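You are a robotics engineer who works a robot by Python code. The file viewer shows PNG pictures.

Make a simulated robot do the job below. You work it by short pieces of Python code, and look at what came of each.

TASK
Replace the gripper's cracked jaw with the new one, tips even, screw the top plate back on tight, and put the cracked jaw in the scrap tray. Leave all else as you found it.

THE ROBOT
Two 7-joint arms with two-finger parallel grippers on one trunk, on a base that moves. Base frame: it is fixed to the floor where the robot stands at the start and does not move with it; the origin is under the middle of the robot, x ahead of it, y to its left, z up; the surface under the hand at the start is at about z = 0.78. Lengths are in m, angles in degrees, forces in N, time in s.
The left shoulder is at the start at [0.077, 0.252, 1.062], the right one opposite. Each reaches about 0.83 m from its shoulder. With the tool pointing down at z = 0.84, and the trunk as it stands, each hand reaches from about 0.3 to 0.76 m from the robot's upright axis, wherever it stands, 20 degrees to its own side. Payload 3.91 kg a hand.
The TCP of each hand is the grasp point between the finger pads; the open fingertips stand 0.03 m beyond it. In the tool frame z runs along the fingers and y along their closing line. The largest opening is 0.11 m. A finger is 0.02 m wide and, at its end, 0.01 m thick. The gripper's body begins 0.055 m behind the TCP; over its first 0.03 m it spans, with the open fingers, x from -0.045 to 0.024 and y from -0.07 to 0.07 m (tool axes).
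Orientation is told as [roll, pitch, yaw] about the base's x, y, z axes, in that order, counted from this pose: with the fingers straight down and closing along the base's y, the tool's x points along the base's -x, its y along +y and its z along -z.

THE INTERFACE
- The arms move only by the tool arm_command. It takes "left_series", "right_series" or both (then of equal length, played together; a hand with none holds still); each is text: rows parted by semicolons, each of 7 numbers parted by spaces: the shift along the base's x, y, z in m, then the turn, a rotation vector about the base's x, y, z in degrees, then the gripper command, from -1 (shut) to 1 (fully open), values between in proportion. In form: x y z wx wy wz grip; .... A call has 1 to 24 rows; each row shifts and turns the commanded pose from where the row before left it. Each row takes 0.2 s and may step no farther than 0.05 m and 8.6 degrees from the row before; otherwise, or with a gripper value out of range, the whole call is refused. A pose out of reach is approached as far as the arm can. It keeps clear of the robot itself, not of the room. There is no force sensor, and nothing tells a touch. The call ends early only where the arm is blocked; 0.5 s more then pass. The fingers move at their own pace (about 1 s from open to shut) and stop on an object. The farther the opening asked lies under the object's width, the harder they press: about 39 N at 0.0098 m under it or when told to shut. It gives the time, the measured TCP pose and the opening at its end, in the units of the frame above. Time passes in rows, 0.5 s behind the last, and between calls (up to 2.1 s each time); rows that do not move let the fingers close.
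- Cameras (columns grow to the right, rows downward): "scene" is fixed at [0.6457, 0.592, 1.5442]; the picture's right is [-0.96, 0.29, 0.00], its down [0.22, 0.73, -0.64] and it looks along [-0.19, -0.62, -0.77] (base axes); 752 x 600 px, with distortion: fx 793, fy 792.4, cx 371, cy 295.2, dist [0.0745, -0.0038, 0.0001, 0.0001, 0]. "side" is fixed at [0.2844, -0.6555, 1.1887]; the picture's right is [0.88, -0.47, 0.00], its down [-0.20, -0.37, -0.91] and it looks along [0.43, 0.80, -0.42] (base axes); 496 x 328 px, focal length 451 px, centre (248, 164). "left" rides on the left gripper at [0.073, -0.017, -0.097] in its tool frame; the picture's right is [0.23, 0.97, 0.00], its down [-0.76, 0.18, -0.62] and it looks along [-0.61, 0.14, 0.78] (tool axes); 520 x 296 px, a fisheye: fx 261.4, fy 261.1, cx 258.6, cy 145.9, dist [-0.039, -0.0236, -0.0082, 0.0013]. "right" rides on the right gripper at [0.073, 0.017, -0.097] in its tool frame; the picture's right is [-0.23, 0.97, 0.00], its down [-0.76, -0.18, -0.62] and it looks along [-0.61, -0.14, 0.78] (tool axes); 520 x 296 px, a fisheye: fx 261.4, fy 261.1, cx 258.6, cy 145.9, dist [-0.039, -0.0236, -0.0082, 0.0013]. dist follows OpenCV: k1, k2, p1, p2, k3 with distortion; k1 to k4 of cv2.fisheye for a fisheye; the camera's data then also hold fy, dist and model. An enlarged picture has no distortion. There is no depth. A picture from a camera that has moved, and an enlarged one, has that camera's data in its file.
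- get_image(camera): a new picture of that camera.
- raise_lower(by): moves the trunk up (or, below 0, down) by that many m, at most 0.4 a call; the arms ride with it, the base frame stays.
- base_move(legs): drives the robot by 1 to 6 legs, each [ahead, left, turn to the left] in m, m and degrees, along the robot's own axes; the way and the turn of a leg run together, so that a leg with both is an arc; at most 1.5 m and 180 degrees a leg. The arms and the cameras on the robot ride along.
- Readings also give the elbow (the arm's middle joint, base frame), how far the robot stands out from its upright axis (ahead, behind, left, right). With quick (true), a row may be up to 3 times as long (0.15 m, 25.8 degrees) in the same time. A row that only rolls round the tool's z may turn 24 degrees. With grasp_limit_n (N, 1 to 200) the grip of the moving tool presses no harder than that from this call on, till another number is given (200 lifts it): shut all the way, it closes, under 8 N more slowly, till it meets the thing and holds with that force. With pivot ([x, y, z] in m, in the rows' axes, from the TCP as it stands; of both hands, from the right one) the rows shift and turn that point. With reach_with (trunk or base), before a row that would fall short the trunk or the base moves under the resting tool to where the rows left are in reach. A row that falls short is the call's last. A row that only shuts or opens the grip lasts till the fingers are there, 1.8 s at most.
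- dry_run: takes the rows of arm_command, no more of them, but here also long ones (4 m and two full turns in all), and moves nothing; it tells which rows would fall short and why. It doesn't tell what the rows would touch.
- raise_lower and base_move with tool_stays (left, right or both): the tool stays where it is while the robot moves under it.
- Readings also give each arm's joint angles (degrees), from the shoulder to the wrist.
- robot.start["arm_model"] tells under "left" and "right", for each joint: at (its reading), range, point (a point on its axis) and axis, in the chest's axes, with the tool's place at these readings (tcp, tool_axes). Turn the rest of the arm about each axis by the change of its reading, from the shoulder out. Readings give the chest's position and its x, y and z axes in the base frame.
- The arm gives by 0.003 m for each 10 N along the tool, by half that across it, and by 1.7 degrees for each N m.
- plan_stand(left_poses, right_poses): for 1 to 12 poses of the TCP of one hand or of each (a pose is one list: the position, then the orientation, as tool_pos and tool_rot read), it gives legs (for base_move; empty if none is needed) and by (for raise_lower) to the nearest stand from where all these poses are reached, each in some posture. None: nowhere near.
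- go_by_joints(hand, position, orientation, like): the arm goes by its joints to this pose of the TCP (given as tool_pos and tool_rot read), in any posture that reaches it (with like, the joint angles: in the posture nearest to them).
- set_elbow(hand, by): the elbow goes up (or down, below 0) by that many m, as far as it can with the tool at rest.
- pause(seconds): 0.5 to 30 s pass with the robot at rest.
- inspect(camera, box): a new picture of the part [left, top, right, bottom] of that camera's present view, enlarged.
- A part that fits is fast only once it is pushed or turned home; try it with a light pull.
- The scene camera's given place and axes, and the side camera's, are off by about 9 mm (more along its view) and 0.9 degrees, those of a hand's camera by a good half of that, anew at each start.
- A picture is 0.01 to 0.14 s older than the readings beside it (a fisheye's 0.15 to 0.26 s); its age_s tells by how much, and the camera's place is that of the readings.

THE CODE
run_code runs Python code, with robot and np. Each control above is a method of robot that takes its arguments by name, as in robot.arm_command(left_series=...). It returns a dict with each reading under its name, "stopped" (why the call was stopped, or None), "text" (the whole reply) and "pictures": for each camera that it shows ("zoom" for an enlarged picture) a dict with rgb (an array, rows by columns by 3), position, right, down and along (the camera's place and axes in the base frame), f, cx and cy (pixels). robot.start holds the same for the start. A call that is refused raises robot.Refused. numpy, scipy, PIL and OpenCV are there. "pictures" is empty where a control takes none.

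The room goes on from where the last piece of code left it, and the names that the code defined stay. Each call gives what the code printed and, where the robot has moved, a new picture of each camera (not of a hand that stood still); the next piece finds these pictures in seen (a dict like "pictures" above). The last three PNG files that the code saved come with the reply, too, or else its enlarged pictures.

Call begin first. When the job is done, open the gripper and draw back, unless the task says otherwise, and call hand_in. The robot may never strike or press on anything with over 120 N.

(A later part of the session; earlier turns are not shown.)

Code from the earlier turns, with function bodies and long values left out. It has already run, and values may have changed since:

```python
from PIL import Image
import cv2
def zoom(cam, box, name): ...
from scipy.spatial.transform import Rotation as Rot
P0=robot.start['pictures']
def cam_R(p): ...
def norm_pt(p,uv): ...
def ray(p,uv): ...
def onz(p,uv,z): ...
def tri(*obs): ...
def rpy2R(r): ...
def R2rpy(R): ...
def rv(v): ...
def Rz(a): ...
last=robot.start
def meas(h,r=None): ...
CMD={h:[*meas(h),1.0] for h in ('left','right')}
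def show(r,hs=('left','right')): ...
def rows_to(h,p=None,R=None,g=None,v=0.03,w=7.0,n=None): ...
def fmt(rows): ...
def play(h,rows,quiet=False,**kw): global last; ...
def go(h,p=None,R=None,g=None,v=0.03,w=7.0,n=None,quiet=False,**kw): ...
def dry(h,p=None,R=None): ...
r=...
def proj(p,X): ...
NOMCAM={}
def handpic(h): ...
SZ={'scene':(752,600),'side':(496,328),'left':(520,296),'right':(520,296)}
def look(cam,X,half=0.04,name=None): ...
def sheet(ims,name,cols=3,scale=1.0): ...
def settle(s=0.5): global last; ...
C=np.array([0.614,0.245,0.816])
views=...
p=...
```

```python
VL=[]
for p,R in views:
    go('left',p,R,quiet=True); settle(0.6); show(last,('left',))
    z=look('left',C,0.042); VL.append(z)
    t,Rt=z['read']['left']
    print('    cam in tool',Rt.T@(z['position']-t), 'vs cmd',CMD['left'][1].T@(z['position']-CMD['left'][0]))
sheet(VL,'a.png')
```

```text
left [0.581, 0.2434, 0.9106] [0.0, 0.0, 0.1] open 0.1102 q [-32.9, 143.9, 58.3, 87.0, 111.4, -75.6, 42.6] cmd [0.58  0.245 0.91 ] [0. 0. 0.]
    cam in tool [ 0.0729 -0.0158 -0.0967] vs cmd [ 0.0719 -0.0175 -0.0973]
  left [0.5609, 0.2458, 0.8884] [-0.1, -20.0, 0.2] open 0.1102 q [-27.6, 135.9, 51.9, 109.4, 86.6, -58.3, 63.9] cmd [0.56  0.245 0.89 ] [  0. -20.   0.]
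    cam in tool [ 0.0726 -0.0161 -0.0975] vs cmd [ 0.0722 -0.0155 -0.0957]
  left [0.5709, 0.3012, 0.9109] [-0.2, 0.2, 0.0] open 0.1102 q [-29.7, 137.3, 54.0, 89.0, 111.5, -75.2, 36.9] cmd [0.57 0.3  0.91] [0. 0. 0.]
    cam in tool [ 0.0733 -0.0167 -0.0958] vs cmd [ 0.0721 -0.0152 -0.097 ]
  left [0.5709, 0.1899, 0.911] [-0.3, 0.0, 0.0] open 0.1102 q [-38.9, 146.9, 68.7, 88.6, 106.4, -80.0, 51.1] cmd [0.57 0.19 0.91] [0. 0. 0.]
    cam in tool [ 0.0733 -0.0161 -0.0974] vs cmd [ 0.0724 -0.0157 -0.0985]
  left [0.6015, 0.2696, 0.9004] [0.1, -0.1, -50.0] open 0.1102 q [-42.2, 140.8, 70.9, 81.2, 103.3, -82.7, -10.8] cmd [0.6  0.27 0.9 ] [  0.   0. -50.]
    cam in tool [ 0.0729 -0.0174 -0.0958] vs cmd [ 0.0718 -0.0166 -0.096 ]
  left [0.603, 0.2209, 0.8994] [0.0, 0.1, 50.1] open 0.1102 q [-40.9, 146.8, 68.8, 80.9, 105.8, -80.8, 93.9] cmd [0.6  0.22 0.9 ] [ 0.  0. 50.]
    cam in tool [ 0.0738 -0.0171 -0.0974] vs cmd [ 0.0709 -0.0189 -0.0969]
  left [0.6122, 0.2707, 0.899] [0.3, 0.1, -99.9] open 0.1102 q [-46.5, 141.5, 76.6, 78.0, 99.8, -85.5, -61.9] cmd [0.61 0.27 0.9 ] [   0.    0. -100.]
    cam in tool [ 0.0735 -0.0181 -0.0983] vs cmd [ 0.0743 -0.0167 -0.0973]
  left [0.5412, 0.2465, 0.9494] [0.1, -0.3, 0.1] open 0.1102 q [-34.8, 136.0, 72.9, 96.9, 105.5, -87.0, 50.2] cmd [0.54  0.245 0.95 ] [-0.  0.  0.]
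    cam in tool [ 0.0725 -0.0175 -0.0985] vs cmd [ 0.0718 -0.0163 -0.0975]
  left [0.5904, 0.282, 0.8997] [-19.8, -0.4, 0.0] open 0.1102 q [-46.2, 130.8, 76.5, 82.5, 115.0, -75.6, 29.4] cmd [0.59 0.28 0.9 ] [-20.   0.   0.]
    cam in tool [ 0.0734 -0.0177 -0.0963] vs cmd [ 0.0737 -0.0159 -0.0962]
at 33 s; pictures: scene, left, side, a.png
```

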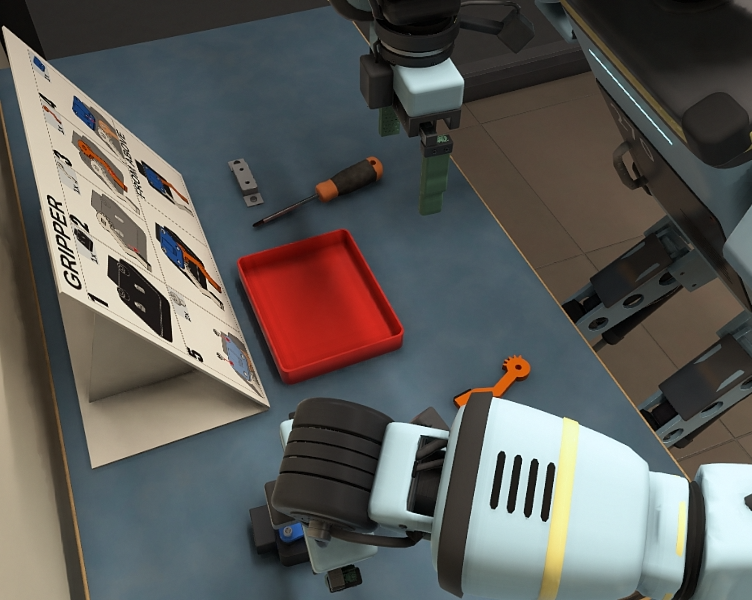

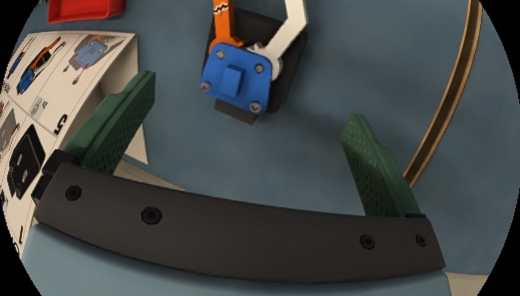

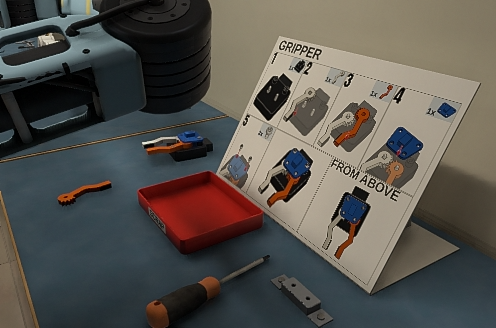

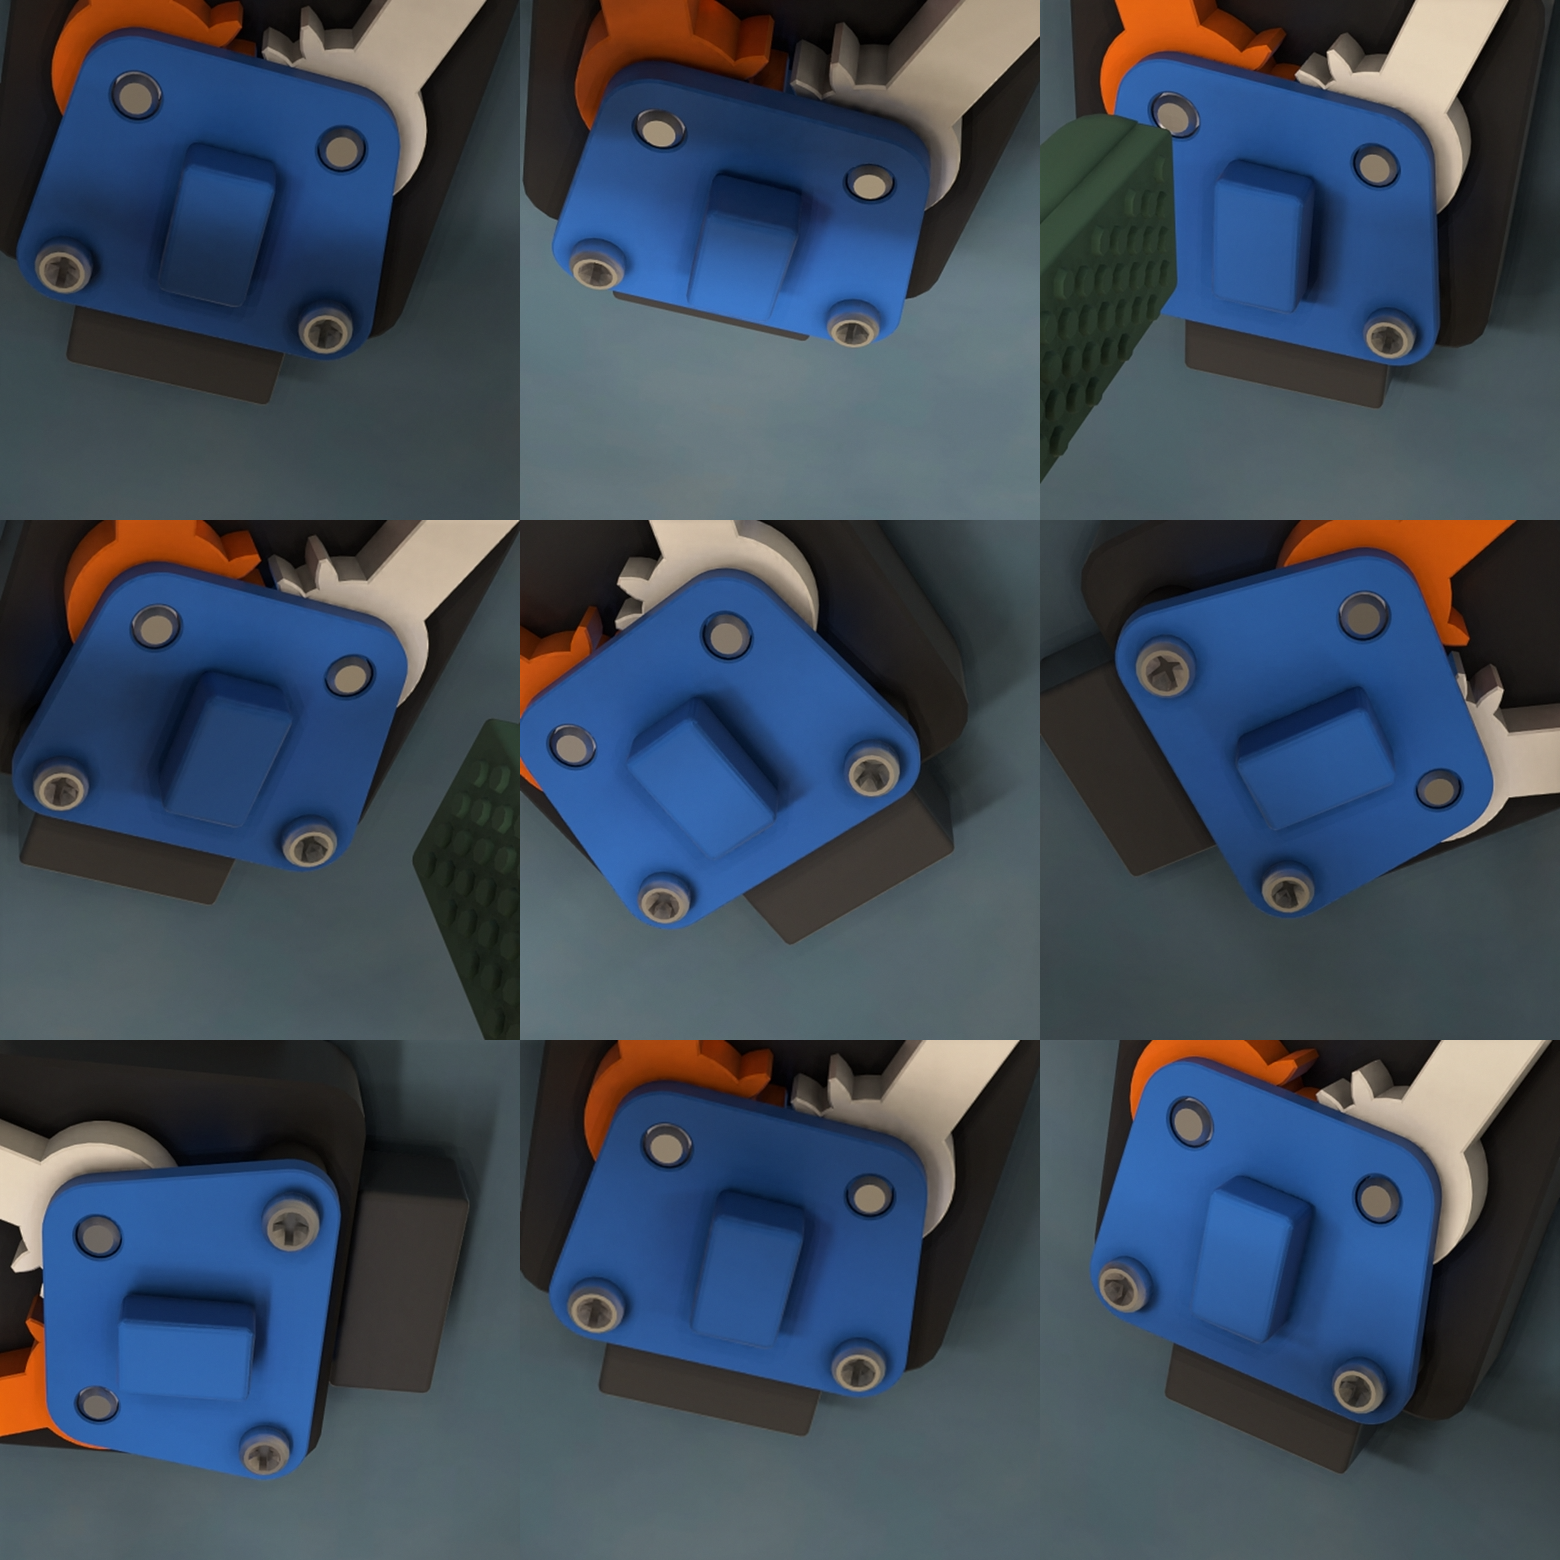

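```python
from scipy.optimize import least_squares
picks=[dict(pO=(136,98),pW=(341,151),sR=(62,271),sL=(325,332)),
dict(pO=(659,131),pW=(869,186),sR=(596,272),sL=(852,331)),
dict(pO=(1171,118),pW=(1374,168),sL=(1389,340)),
dict(pO=(156,628),pW=(349,677),sR=(61,791),sL=(310,848)),
dict(pO=(571,748),pW=(727,638),sR=(664,905),sL=(873,775)),
dict(pO=(1364,617),pW=(1439,790),sR=(1165,673),sL=(1288,893)),
dict(pO=(97,1404),pW=(98,1237),sR=(265,1455),sL=(292,1226)),
dict(pO=(667,1147),pW=(870,1197),sR=(595,1311),sL=(859,1372)),
dict(pO=(1188,1124),pW=(1377,1200),sR=(1121,1291),sL=(1358,1392))]
OBS=[]
for z,pk in zip(VL,picks):
    OBS.append((z,{k:(v[0]%520,v[1]%520) for k,v in pk.items()}))
NC={h:(np.array([0.073,0.017*s,-0.097]),None) for h,s in(('left',-1),('right',1))}
NC['left']=(NC['left'][0],np.mean([z['read']['left'][1].T@cam_R(z) for z in VL],0)); U,_,Vt=np.linalg.svd(NC['left'][1]); NC['left']=(NC['left'][0],U@Vt)
Mf=np.diag([1,-1,1.]); NC['right']=(NC['right'][0],Mf@NC['left'][1]@np.diag([-1,1,1.]))
print(NC['left'][1],NC['right'][1],NOMCAM['right'][1])
def toolpose(z,src):
    h=z['cam']
    if src=='pic':
        Rt=cam_R(z)@NC[h][1].T; return z['position']-Rt@NC[h][0],Rt
    if src=='mix':
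        a=toolpose(z,'pic');b=z['read'][h]
        return (a[0]+b[0])/2, Rot.from_matrix([a[1],b[1]]).mean().as_matrix()
    return z[src][h]
CAL={c:np.zeros(6) for c in SZ}
def campose(z,src='mix',cal=None,d=None):
    cal=cal or CAL; c=z['cam']; x=cal[c]
    if c in('scene','side'):
        return np.array(z['position'])+x[:3]*1e-3, rv(x[3:])@cam_R(z)
    t,Rt=toolpose(z,src)
    if d is not None: t=t+d[:3]*1e-3; Rt=rv(d[3:])@Rt
    return t+Rt@(NC[c][0]+x[:3]*1e-3), Rt@rv(x[3:])@NC[c][1]
def pin(z,o,R,X):
    Y=(np.atleast_2d(X)-o)@R; return Y[:,:2]/Y[:,2:]*z['f']+[z['cx'],z['cy']]
def BA(OBS,X0,src='mix',sp=0.6,sr=0.12,pri=None,verbose=True):
    names=list(X0); cams=list(SZ); hv=[i for i,(z,_) in enumerate(OBS) if z['cam'] in('left','right')]
    def unpack(x):
        X={n:x[3*i:3*i+3]*1e-3 for i,n in enumerate(names)}; k=3*len(names)
        cal={c:x[k+6*i:k+6*i+6] for i,c in enumerate(cams)}; k+=24
        D={j:x[k+6*i:k+6*i+6] for i,j in enumerate(hv)}
        return X,cal,D
    def res(x,split=False):
        X,cal,D=unpack(x); r=[]; r2=[]
        for j,(z,pk) in enumerate(OBS):
            o,R=campose(z,src,cal,D.get(j))
            r.append(((pin(z,o,R,np.array([X[n] for n in pk]))-np.array(list(pk.values()),float))/z.get('sig',1.0)).ravel())
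        for c in cams: r2.append(cal[c]/([6,6,6,.6,.6,.6] if c in('scene','side') else [3,3,3,.35,.35,.35]))
        for j in hv: r2.append(D[j]/[sp,sp,sp,sr,sr,sr])
        if pri: r2.append(np.array(pri(X)))
        if split: return r
        return np.concatenate(r+r2)
    x0=np.concatenate([np.array(X0[n])*1e3 for n in names]+[CAL[c] for c in cams]+[np.zeros(6*len(hv))])
    s=least_squares(res,x0,method='lm'); X,cal,D=unpack(s.x)
    Dm=np.array(list(D.values()))
    cov=np.linalg.inv(s.jac.T@s.jac); sd=np.sqrt(np.diag(cov))
    print(src,'cost',round(2*s.cost,1),'pix rms',np.sqrt(np.mean(np.concatenate(res(s.x,True))**2)).round(2),'dpose rms',np.sqrt((Dm**2).mean(0)).round(2))
    if verbose:
        for i,n in enumerate(names): print('  ',n,X[n],sd[3*i:3*i+3].round(2))
        for i,c in enumerate(cams): print('  ',c,cal[c].round(2),sd[3*len(names)+6*i:][:6].round(2))
    return X,cal,D,res(s.x,True)
X0=dict(sR=[0.6291,0.2212,0.8196],sL=[0.6306,0.2657,0.82],pO=[0.5992,0.2287,0.8165],pW=[0.5999,0.2609,0.8166])
for src in('pic','read','cmd','mix'): X,cal,D,rr=BA(OBS,X0,src,verbose=src in('mix','pic'))
```

```text
[[ 0.2267 -0.7622 -0.6064]
 [ 0.974   0.1774  0.1411]
 [-0.     -0.6226  0.7826]] [[-0.2267 -0.7622 -0.6064]
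 [ 0.974  -0.1774 -0.1411]
 [ 0.     -0.6226  0.7826]] [[-0.228  -0.7622 -0.6059]
 [ 0.9737 -0.178  -0.1424]
 [ 0.0007 -0.6224  0.7827]]
pic cost 32.2 pix rms 0.44 dpose rms [0.48 0.42 0.32 0.03 0.04 0.04]
   sR [0.6185 0.218  0.8245] [0.39 0.42 1.34]
   sL [0.62   0.2623 0.8246] [0.38 0.38 1.35]
   pO [0.5883 0.225  0.8215] [0.41 0.41 1.33]
   pW [0.5894 0.2571 0.8216] [0.4  0.38 1.34]
   scene [-0.  0. -0.  0.  0.  0.] [6.  6.  6.  0.6 0.6 0.6]
   side [ 0. -0.  0.  0.  0.  0.] [6.  6.  6.  0.6 0.6 0.6]
   left [-3.26  3.75  0.22 -0.04 -0.06 -0.07] [0.96 0.87 1.69 0.22 0.22 0.26]
   right [0. 0. 0. 0. 0. 0.] [3.   3.   3.   0.35 0.35 0.35]
read cost 34.9 pix rms 0.49 dpose rms [0.29 0.5  0.36 0.05 0.03 0.04]
cmd cost 29.9 pix rms 0.44 dpose rms [0.22 0.52 0.27 0.04 0.01 0.06]
mix cost 28.0 pix rms 0.45 dpose rms [0.36 0.33 0.3  0.04 0.03 0.04]
   sR [0.6189 0.2177 0.8234] [0.39 0.42 1.34]
   sL [0.6205 0.2621 0.8234] [0.38 0.38 1.35]
   pO [0.5886 0.2247 0.8203] [0.41 0.41 1.33]
   pW [0.5897 0.257  0.8204] [0.4  0.38 1.34]
   scene [ 0. -0.  0.  0.  0.  0.] [6.  6.  6.  0.6 0.6 0.6]
   side [-0. -0. -0.  0.  0.  0.] [6.  6.  6.  0.6 0.6 0.6]
   left [-2.81  3.57  0.94 -0.08 -0.16 -0.08] [0.97 0.87 1.69 0.22 0.22 0.26]
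   right [0. 0. 0. 0. 0. 0.] [3.   3.   3.   0.35 0.35 0.35]
at 33 s; pictures: none, as the robot has not moved
```

```python
VJ=[]
go('left',[0.56,0.245,0.93],[0,0,0],quiet=True)
for p,R in [([0.53,0.245,0.90],[0,25,0])]:
    go('left',p,R,quiet=True); settle(0.6); zA=look('left',[0.565,0.243,0.81],0.075)
for p,R in [([0.36,0.16,0.90],[0,0,0]),([0.37,0.20,0.89],[0,0,-70])]:
    dry('left',p,R)
    go('left',p,R,quiet=True); settle(0.6); show(last,('left',))
    VJ.append(look('left',[0.362,0.145,0.79],0.06))
go('left',[0.42,0.42,1.0],[0,0,0])
sheet(VJ+[zA],'a.png')
```

```text
every row is in reach
  left [0.3612, 0.1593, 0.899] [-0.1, 0.1, 0.0] open 0.1102 q [-34.1, 137.1, 69.9, 135.2, 100.1, -75.5, 87.9] cmd [0.36 0.16 0.9 ] [-0.  0. -0.]
every row is in reach
  left [0.3724, 0.2024, 0.8898] [0.1, 0.0, -69.9] open 0.1102 q [-37.5, 128.5, 70.4, 135.1, 96.7, -78.8, 10.9] cmd [0.37 0.2  0.89] [  0.   0. -70.]
  left [0.4226, 0.4232, 0.9995] [-0.3, 0.0, -0.1] open 0.1102 q [-20.9, 102.3, 71.0, 112.5, 103.9, -102.8, 35.1] cmd [0.42 0.42 1.  ] [ 0.  0. -0.]
at 43 s; pictures: scene, left, side, a.png
```

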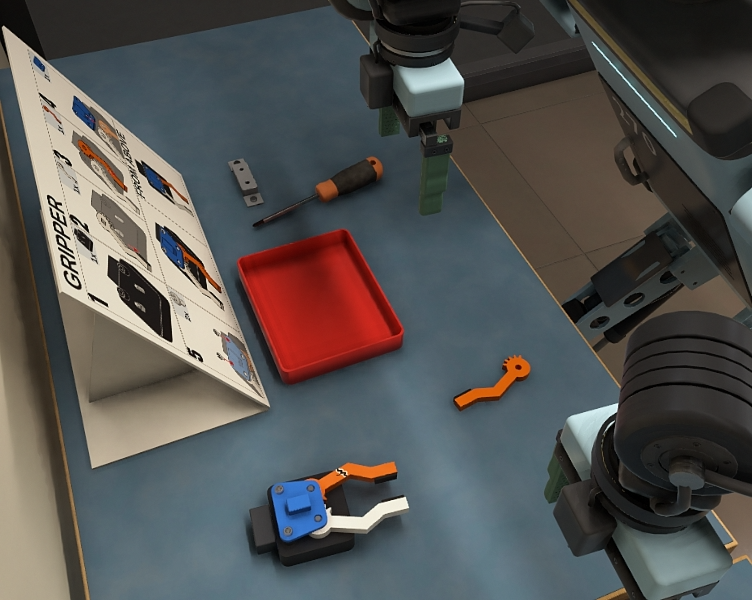

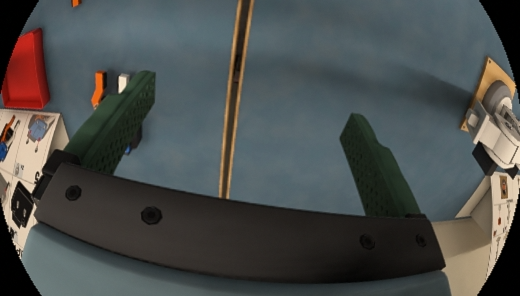

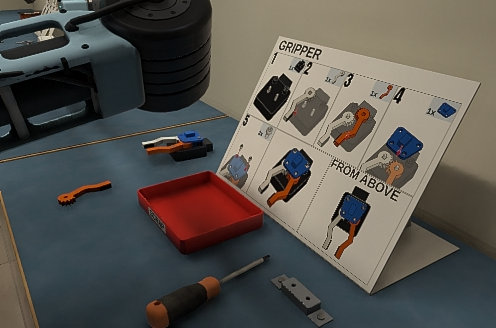

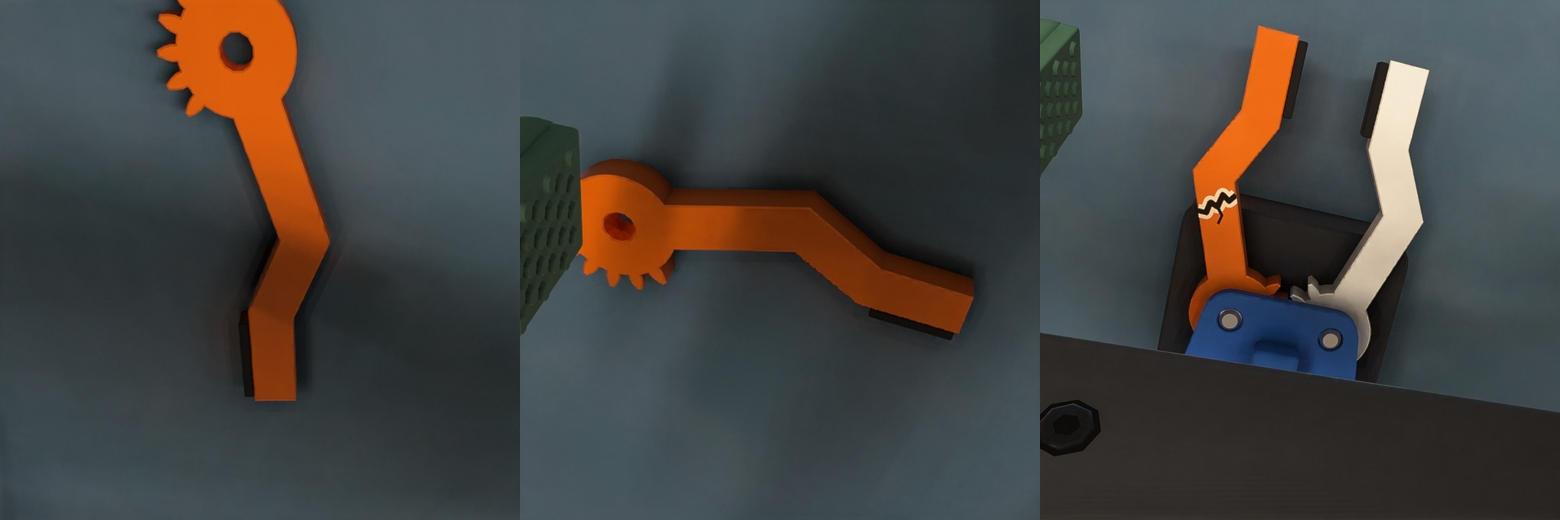

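```python
VR=[]
go('right',[0.48,-0.2,1.0],[0,0,0])
for p,R,T,hf in [([0.53,-0.27,0.89],[0,0,0],[0.558,-0.27,0.795],0.05),([0.53,-0.30,0.89],[0,0,60],[0.558,-0.27,0.795],0.05),([0.53,-0.23,0.89],[0,0,-60],[0.558,-0.27,0.795],0.05),([0.50,-0.27,0.87],[0,-20,0],[0.558,-0.27,0.795],0.05),([0.44,-0.22,0.93],[0,0,0],[0.45,-0.22,0.79],0.12),([0.45,-0.25,0.93],[0,0,90],[0.45,-0.22,0.79],0.12)]:
    dry('right',p,R)
    go('right',p,R,quiet=True); settle(0.6); show(last,('right',))
    VR.append(look('right',T,hf))
sheet(VR,'a.png')
```

```text
right [0.4812, -0.2007, 1.0001] [0.1, 0.0, 0.0] open 0.1101 q [134.1, 43.7, -81.6, 107.5, 103.2, -102.9, 65.9] cmd [ 0.48 -0.2   1.  ] [0. 0. 0.]
every row is in reach
  right [0.5295, -0.2685, 0.8904] [0.0, -0.1, 0.0] open 0.1101 q [122.3, 50.2, -86.6, 101.1, 90.5, -93.3, 51.0] cmd [ 0.53 -0.27  0.89] [0. 0. 0.]
every row is in reach
  right [0.5297, -0.2997, 0.8896] [0.1, -0.1, 60.2] open 0.1101 q [121.3, 53.8, -85.2, 100.6, 90.2, -93.9, -13.4] cmd [ 0.53 -0.3   0.89] [ 0.  0. 60.]
every row is in reach
  right [0.5305, -0.231, 0.8896] [-0.1, 0.0, -60.1] open 0.1101 q [122.0, 45.1, -86.1, 100.9, 90.5, -93.8, 115.8] cmd [ 0.53 -0.23  0.89] [  0.   0. -60.]
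every row is in reach
  right [0.5004, -0.2687, 0.8718] [0.1, -19.8, -0.1] open 0.1101 q [123.0, 60.7, -91.5, 123.0, 71.7, -79.9, 64.1] cmd [ 0.5  -0.27  0.87] [  0. -20.  -0.]
every row is in reach
  right [0.4394, -0.2189, 0.93] [0.1, -0.2, 0.0] open 0.1101 q [128.1, 51.8, -86.1, 120.9, 97.3, -95.2, 69.6] cmd [ 0.44 -0.22  0.93] [-0.  0.  0.]
every row is in reach
  right [0.4501, -0.2495, 0.9304] [0.1, 0.1, 89.9] open 0.1101 q [127.7, 55.3, -84.9, 118.5, 97.2, -96.8, -26.2] cmd [ 0.45 -0.25  0.93] [ 0.  0. 90.]
at 63 s; pictures: scene, right, side, a.png
```

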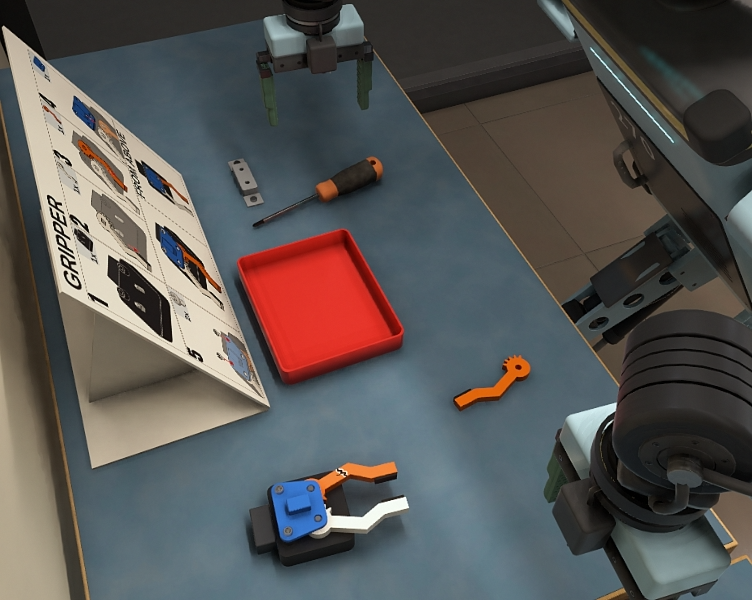

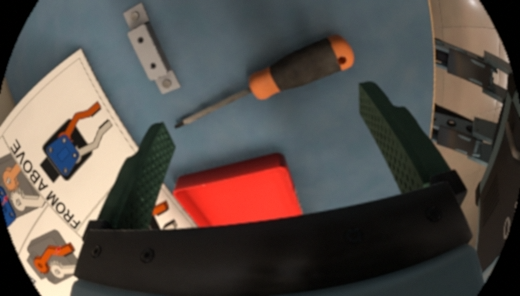

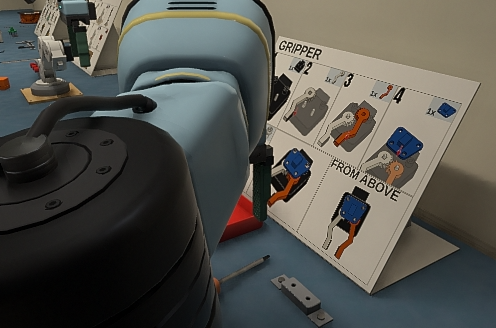

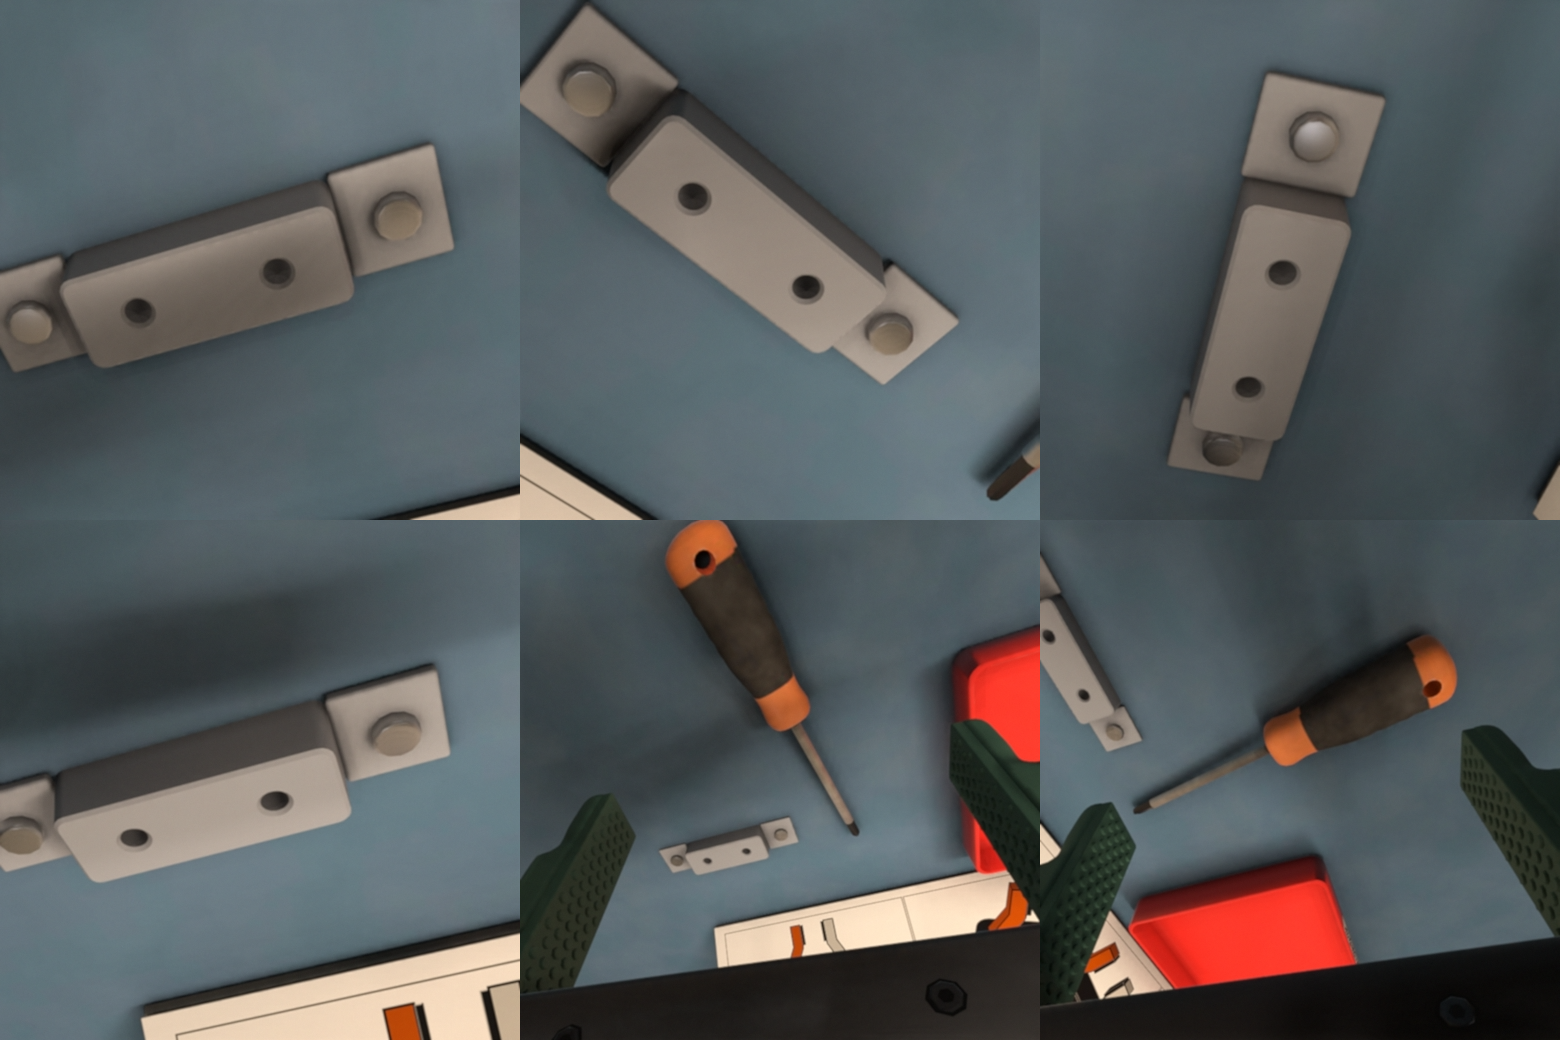

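```python
go('right',[0.45,-0.2,1.0],[0,0,0],quiet=True)
go('right',[0.43,0.0,1.05],[0,0,0]); settle()
F={}
F['sH']=look('scene',[0.568,-0.25,0.79],0.075); F['dH']=look('side',[0.568,-0.25,0.79],0.05)
F['sJ']=look('scene',[0.37,0.148,0.79],0.055); F['dJ']=look('side',[0.37,0.148,0.79],0.062)
F['sA']=look('scene',[0.585,0.245,0.81],0.065); F['dA']=look('side',[0.585,0.245,0.81],0.062)
sheet([F['sH'],F['sJ']],'a.png'); sheet([F['sA']],'b.png'); sheet([F['dH'],F['dJ'],F['dA']],'c.png',cols=2,scale=1.5)
```

```text
right [0.4303, -0.0001, 1.0519] [-0.2, 0.0, 0.2] open 0.1101 q [144.4, 13.3, -83.6, 96.7, 112.8, -98.5, 86.3] cmd [0.43 0.   1.05] [-0.  0. -0.]
at 69 s; pictures: scene, right, side, a.png, b.png, c.png
```

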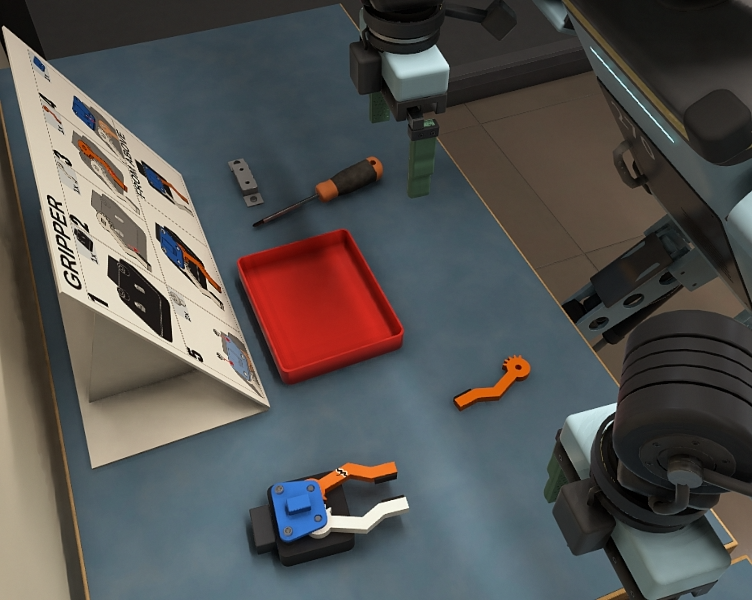

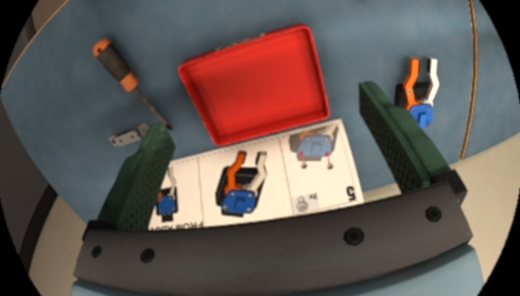

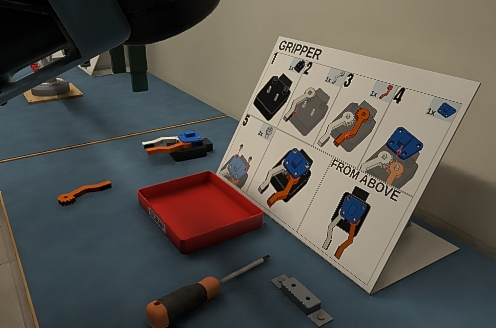

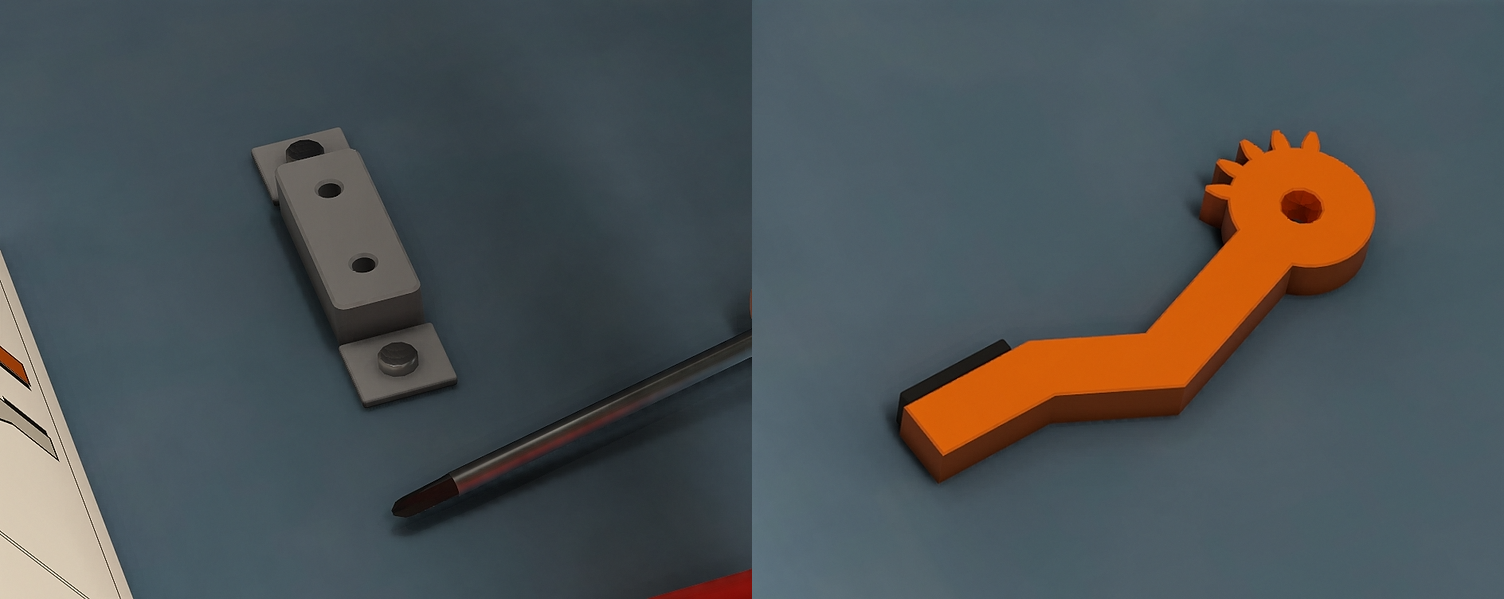

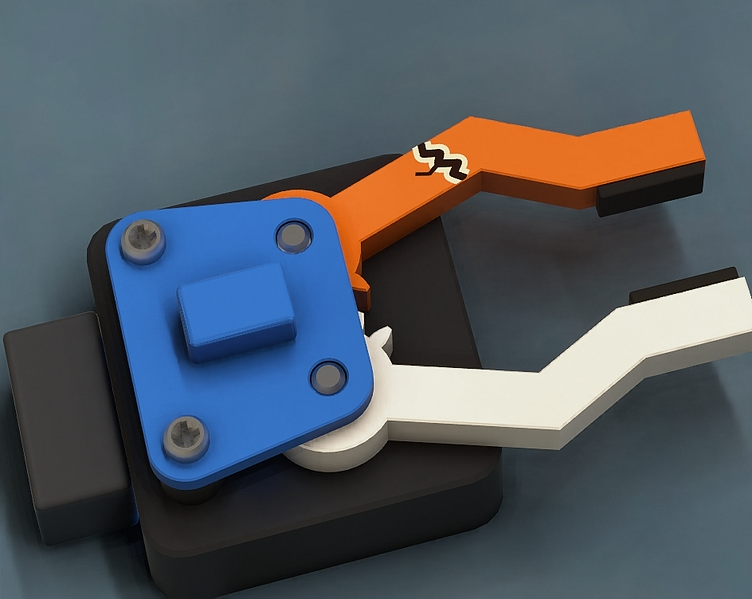

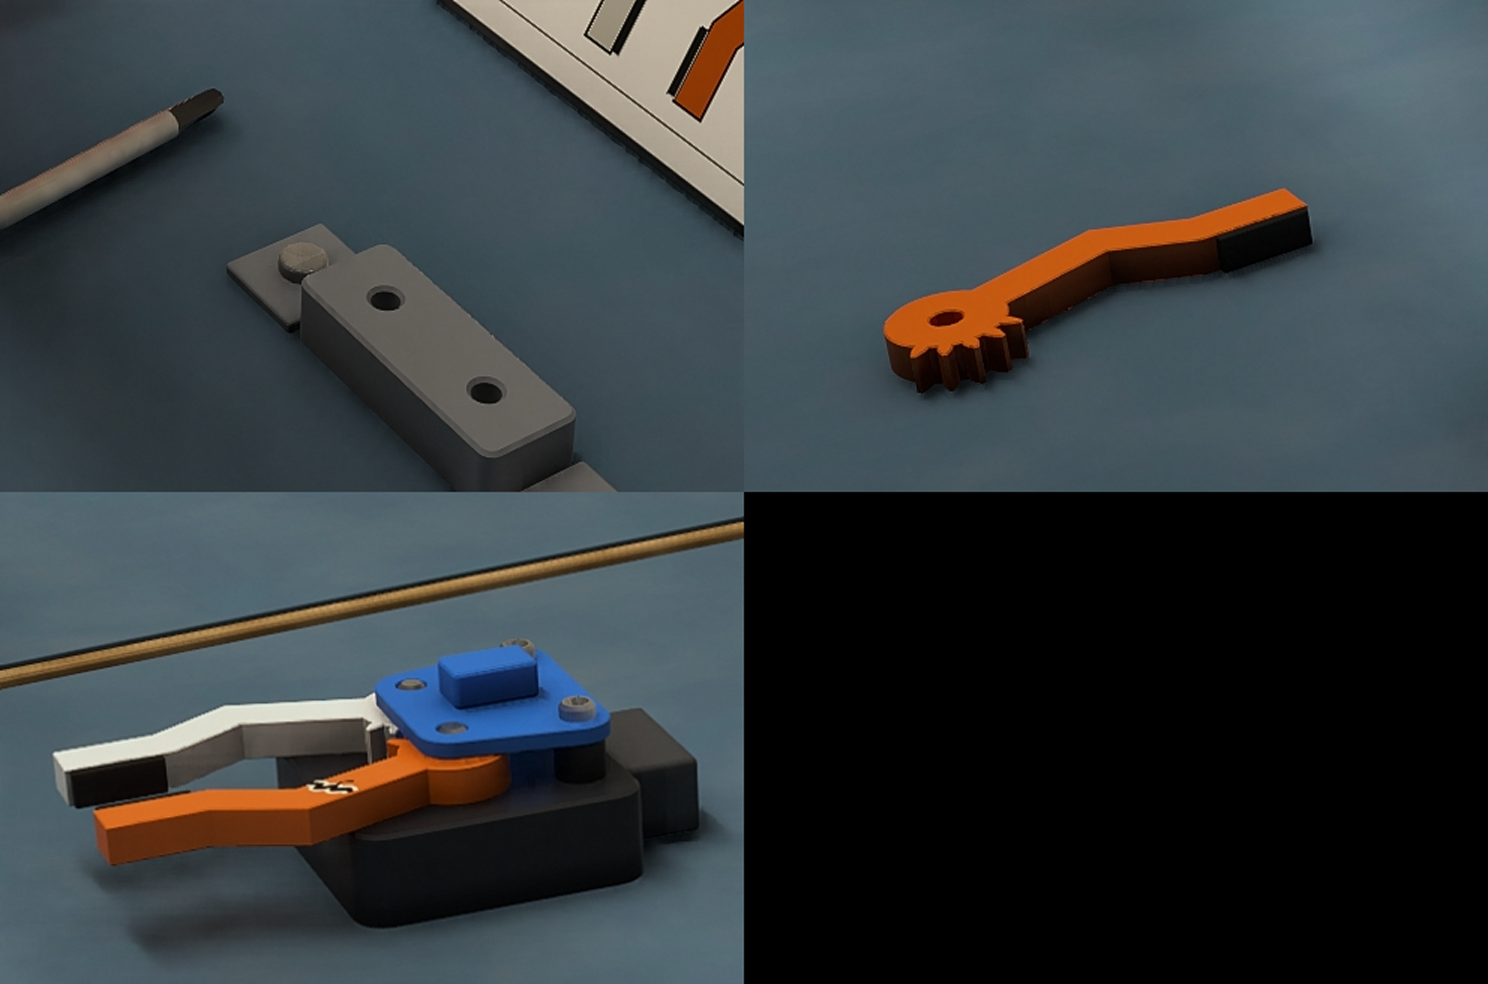

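```python
def m(d,w=520,h=520,s=1.0): return {k:((v[0]%w+0.5)/s-0.5,(v[1]%h+0.5)/s-0.5) for k,v in d.items()}
O2=list(OBS)
O2+=[(VR[0],m(dict(h1=(138,311),h2=(277,272),b2=(398,218)))),
(VR[1],m(dict(h1=(693,197),h2=(807,288),b2=(890,335),tip=(990,497)))),
(VR[2],m(dict(h2=(1282,273),h1=(1248,387),b2=(1314,138)))),
(VR[3],m(dict(h1=(134,838),h2=(276,801),b2=(396,737)))),
(VR[4],m(dict(h1=(708,860),h2=(746,851),tip=(857,834)))),
(VR[5],m(dict(h1=(1049,636),h2=(1083,695),tip=(1134,810)))),
(F['sH'],dict(h1=(329,189),h2=(364,264),b2=(398,355),tip=(392,513))),
(F['dH'],m(dict(h1=(486,390),h2=(385,298),b2=(303,257),tip=(222,94)),744,492,1.5)),
(VJ[0],m(dict(jh=(236,49),je=(330,242),ji=(279,238),jt1=(296,401),jt2=(255,401)))),
(VJ[1],m(dict(jh=(619,227),je=(809,208),ji=(796,252),jt1=(973,297),jt2=(961,334)))),
(F['sJ'],m(dict(jh=(1301,205),je=(1185,387),ji=(1146,333),jt1=(944,456),jt2=(904,406)),752,600)),
(F['dJ'],m(dict(jh=(946,318),je=(1090,230),ji=(1110,252),jt1=(1284,188),jt2=(1307,206)),744,492,1.5)),
(F['sA'],dict(sR=(142,236),sL=(185,435),pO=(293,235),pW=(328,376),oe=(471,117),oi=(483,170),ot1=(689,111),ot2=(705,159),we=(560,429),wi=(541,373),wt2=(744,277))),
(F['dA'],m(dict(sR=(577,702),sL=(517,644),pO=(452,727),pW=(411,684),oe=(310,809),ot1=(107,829),ot2=(94,811),wt1=(54,753),wt2=(66,769),we=(225,706),wi=(243,726)),744,492,1.5)),
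(zA,m(dict(pO=(1229,320),pW=(1330,340),oe=(1193,169),oi=(1237,181),ot1=(1258,26),ot2=(1298,36),we=(1423,222),wi=(1381,214),wt1=(1429,70),wt2=(1390,61))))]
X0={}
for n in sorted({k for _,pk in O2 for k in pk}):
    X0[n]=tri(*[(z,pk[n]) for z,pk in O2 if n in pk])[0]
def pri(X):
    return [(np.linalg.norm(X['sR']-X['sL'])-0.044)/2e-4,(np.linalg.norm(X['pO']-X['pW'])-0.032)/2e-4]+[(X[a][2]-X[b][2])/1.5e-4 for a,b in [('sR','sL'),('pO','pW'),('h1','h2'),('jh','jt1'),('jh','je'),('jh','jt2'),('we','wt1'),('we','wt2')]]
X,cal,D,rr=BA(O2,X0,'mix',sp=0.5,sr=0.1,pri=pri)
for (z,pk),r in zip(O2,rr): print(z['cam'],np.abs(r).max().round(1),end='; ')
```

```text
mix cost 101.8 pix rms 0.54 dpose rms [0.36 0.27 0.23 0.03 0.03 0.02]
   b2 [ 0.5525 -0.241   0.7869] [0.36 0.37 1.22]
   h1 [ 0.5571 -0.2969  0.7953] [0.38 0.42 1.27]
   h2 [ 0.5546 -0.2668  0.7953] [0.36 0.38 1.26]
   je [0.3578 0.1631 0.791 ] [0.4  0.43 0.92]
   jh [0.3214 0.1329 0.7911] [0.43 0.47 0.91]
   ji [0.3601 0.1503 0.7907] [0.4  0.43 0.94]
   jt1 [0.4044 0.1641 0.791 ] [0.37 0.39 0.9 ]
   jt2 [0.4076 0.1524 0.791 ] [0.37 0.39 0.9 ]
   oe [0.5458 0.2061 0.8143] [0.31 0.34 0.86]
   oi [0.5468 0.2194 0.8153] [0.32 0.42 1.1 ]
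   ot1 [0.5009 0.218  0.8138] [0.34 0.36 0.89]
   ot2 [0.5012 0.2298 0.8138] [0.34 0.36 0.9 ]
   pO [0.589  0.2246 0.8205] [0.27 0.28 0.81]
   pW [0.5901 0.2566 0.8205] [0.27 0.28 0.81]
   sL [0.6205 0.2618 0.8236] [0.28 0.28 0.82]
   sR [0.619  0.2177 0.8237] [0.27 0.29 0.82]
   tip [ 0.5648 -0.1873  0.787 ] [0.36 0.42 1.14]
   we [0.5483 0.2785 0.8143] [0.33 0.35 0.89]
   wi [0.5484 0.2654 0.8136] [0.33 0.35 0.91]
   wt1 [0.5026 0.2696 0.8142] [0.39 0.45 0.9 ]
   wt2 [0.5023 0.2578 0.8142] [0.35 0.36 0.9 ]
   scene [  1.03  -0.66 -11.    -0.7    0.62  -0.48] [2.14 1.81 2.3  0.16 0.17 0.05]
   side [ 1.1  -1.96  1.52  0.09  0.22  0.55] [2.02 1.28 2.58 0.17 0.16 0.08]
   left [-3.69  3.86  2.11  0.05 -0.17 -0.08] [0.64 0.67 0.94 0.16 0.2  0.13]
   right [ 1.14 -0.7   2.96  0.18  0.12 -0.23] [0.87 0.99 1.46 0.24 0.21 0.16]
left 0.8; left 1.0; left 1.5; left 0.6; left 0.4; left 0.5; left 0.8; left 0.9; left 1.1; right 0.5; right 1.3; right 0.6; right 0.8; right 0.9; right 1.4; scene 0.6; side 0.5; left 1.1; left 1.8; scene 1.1; side 1.4; scene 1.2; side 1.2; left 1.0;
at 69 s; pictures: none, as the robot has not moved
```

```python
CAL.update({k:np.array(v) for k,v in cal.items()}); W=dict(X)
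def fix(z,d=None):
    if z.get('fixed'): return z
    o,R=campose(z,'mix',None,d); q=dict(z); q.update(position=o,right=R[:,0],down=R[:,1],along=R[:,2],fixed=True,raw=z); return q
def T3(*obs): return tri(*[(fix(z),uv) for z,uv in obs])
def Z(z,uv,h): return onz(fix(z),uv,h)
def PJ(z,X): return proj(fix(z),X)
P0c={}
for c in('scene','side'):
    q={k:v for k,v in P0[c].items() if k!='rgb'}; q['cam']=c; P0c[c]=fix(q)
def look(cam,X,half=0.04,name=None):
    if cam in('scene','side'): p=P0c[cam]
    else:
        t,Rt=meas(cam); Rc=Rt@rv(CAL[cam][3:])@NC[cam][1]
        p={k:v for k,v in P0[cam].items() if k!='rgb'}
        p.update(position=t+Rt@(NC[cam][0]+CAL[cam][:3]*1e-3),right=Rc[:,0],down=Rc[:,1],along=Rc[:,2])
    uv=proj(p,X); dist=np.linalg.norm(np.array(X)-p['position']); hp=half/dist*p['f']
    Wd,H=SZ[cam]; asp={'scene':752/600,'side':496/328}.get(cam,1.0)
    hw,hh=hp*asp,hp
    u=np.clip(uv[0],hw,Wd-hw); v=np.clip(uv[1],hh,H-hh)
    box=[int(round(x)) for x in (max(0,u-hw),max(0,v-hh),min(Wd,u+hw),min(H,v+hh))]
    r=robot.inspect(camera=cam,box=box); z=dict(r['pictures']['zoom']); z['cam']=cam
    z['read']={h:meas(h) for h in('left','right')}; z['cmd']={h:(CMD[h][0].copy(),CMD[h][1].copy()) for h in CMD}
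    if name: Image.fromarray(z['rgb']).save(name)
    return z
F['sD']=look('scene',[0.465,-0.218,0.795],0.095,'a.png'); F['dD']=look('side',[0.46,-0.218,0.795],0.085)
sheet([F['dD']],'b.png',scale=2)
# stands
down=[0,0,0]
print(robot.plan_stand(right_poses=[[0.62,0.262,0.99,0,0,0],[0.62,0.218,1.03,0,0,0],[0.557,-0.297,0.97,0,0,0]],left_poses=[[0.60,0.24,0.84,0,0,0],[0.36,0.15,0.81,0,0,0],[0.51,-0.02,0.83,0,0,0]])['text'])
print(robot.plan_stand(left_poses=[[0.44,-0.225,0.81,0,0,17],[0.44,-0.225,0.9,0,0,17]])['text'])
dry('left',[0.44,-0.225,0.81],[0,0,17])
```

```text
legs: [[0.15, 0.0, 0.0], [0.0, 0.0, 15.0]]
by: 0.1
legs: [[0.15, -0.075, 0.0]]
by: 0.0
left hand would fall short: row 1 (row 1: joint 2 at its end (1 is at the shoulder); short by 0.349 m and 8.0 degrees; no clear posture reaches the last pose from here; it does with the base 0.0 m ahead and -0.1 to the left; it does with the tool turned by [-29.0, -9.0, 0.0] degrees about the base axes; with reach_with the robot looks for a place from which the rows are in reach)
at 69 s; pictures: scene, side, a.png, b.png
```

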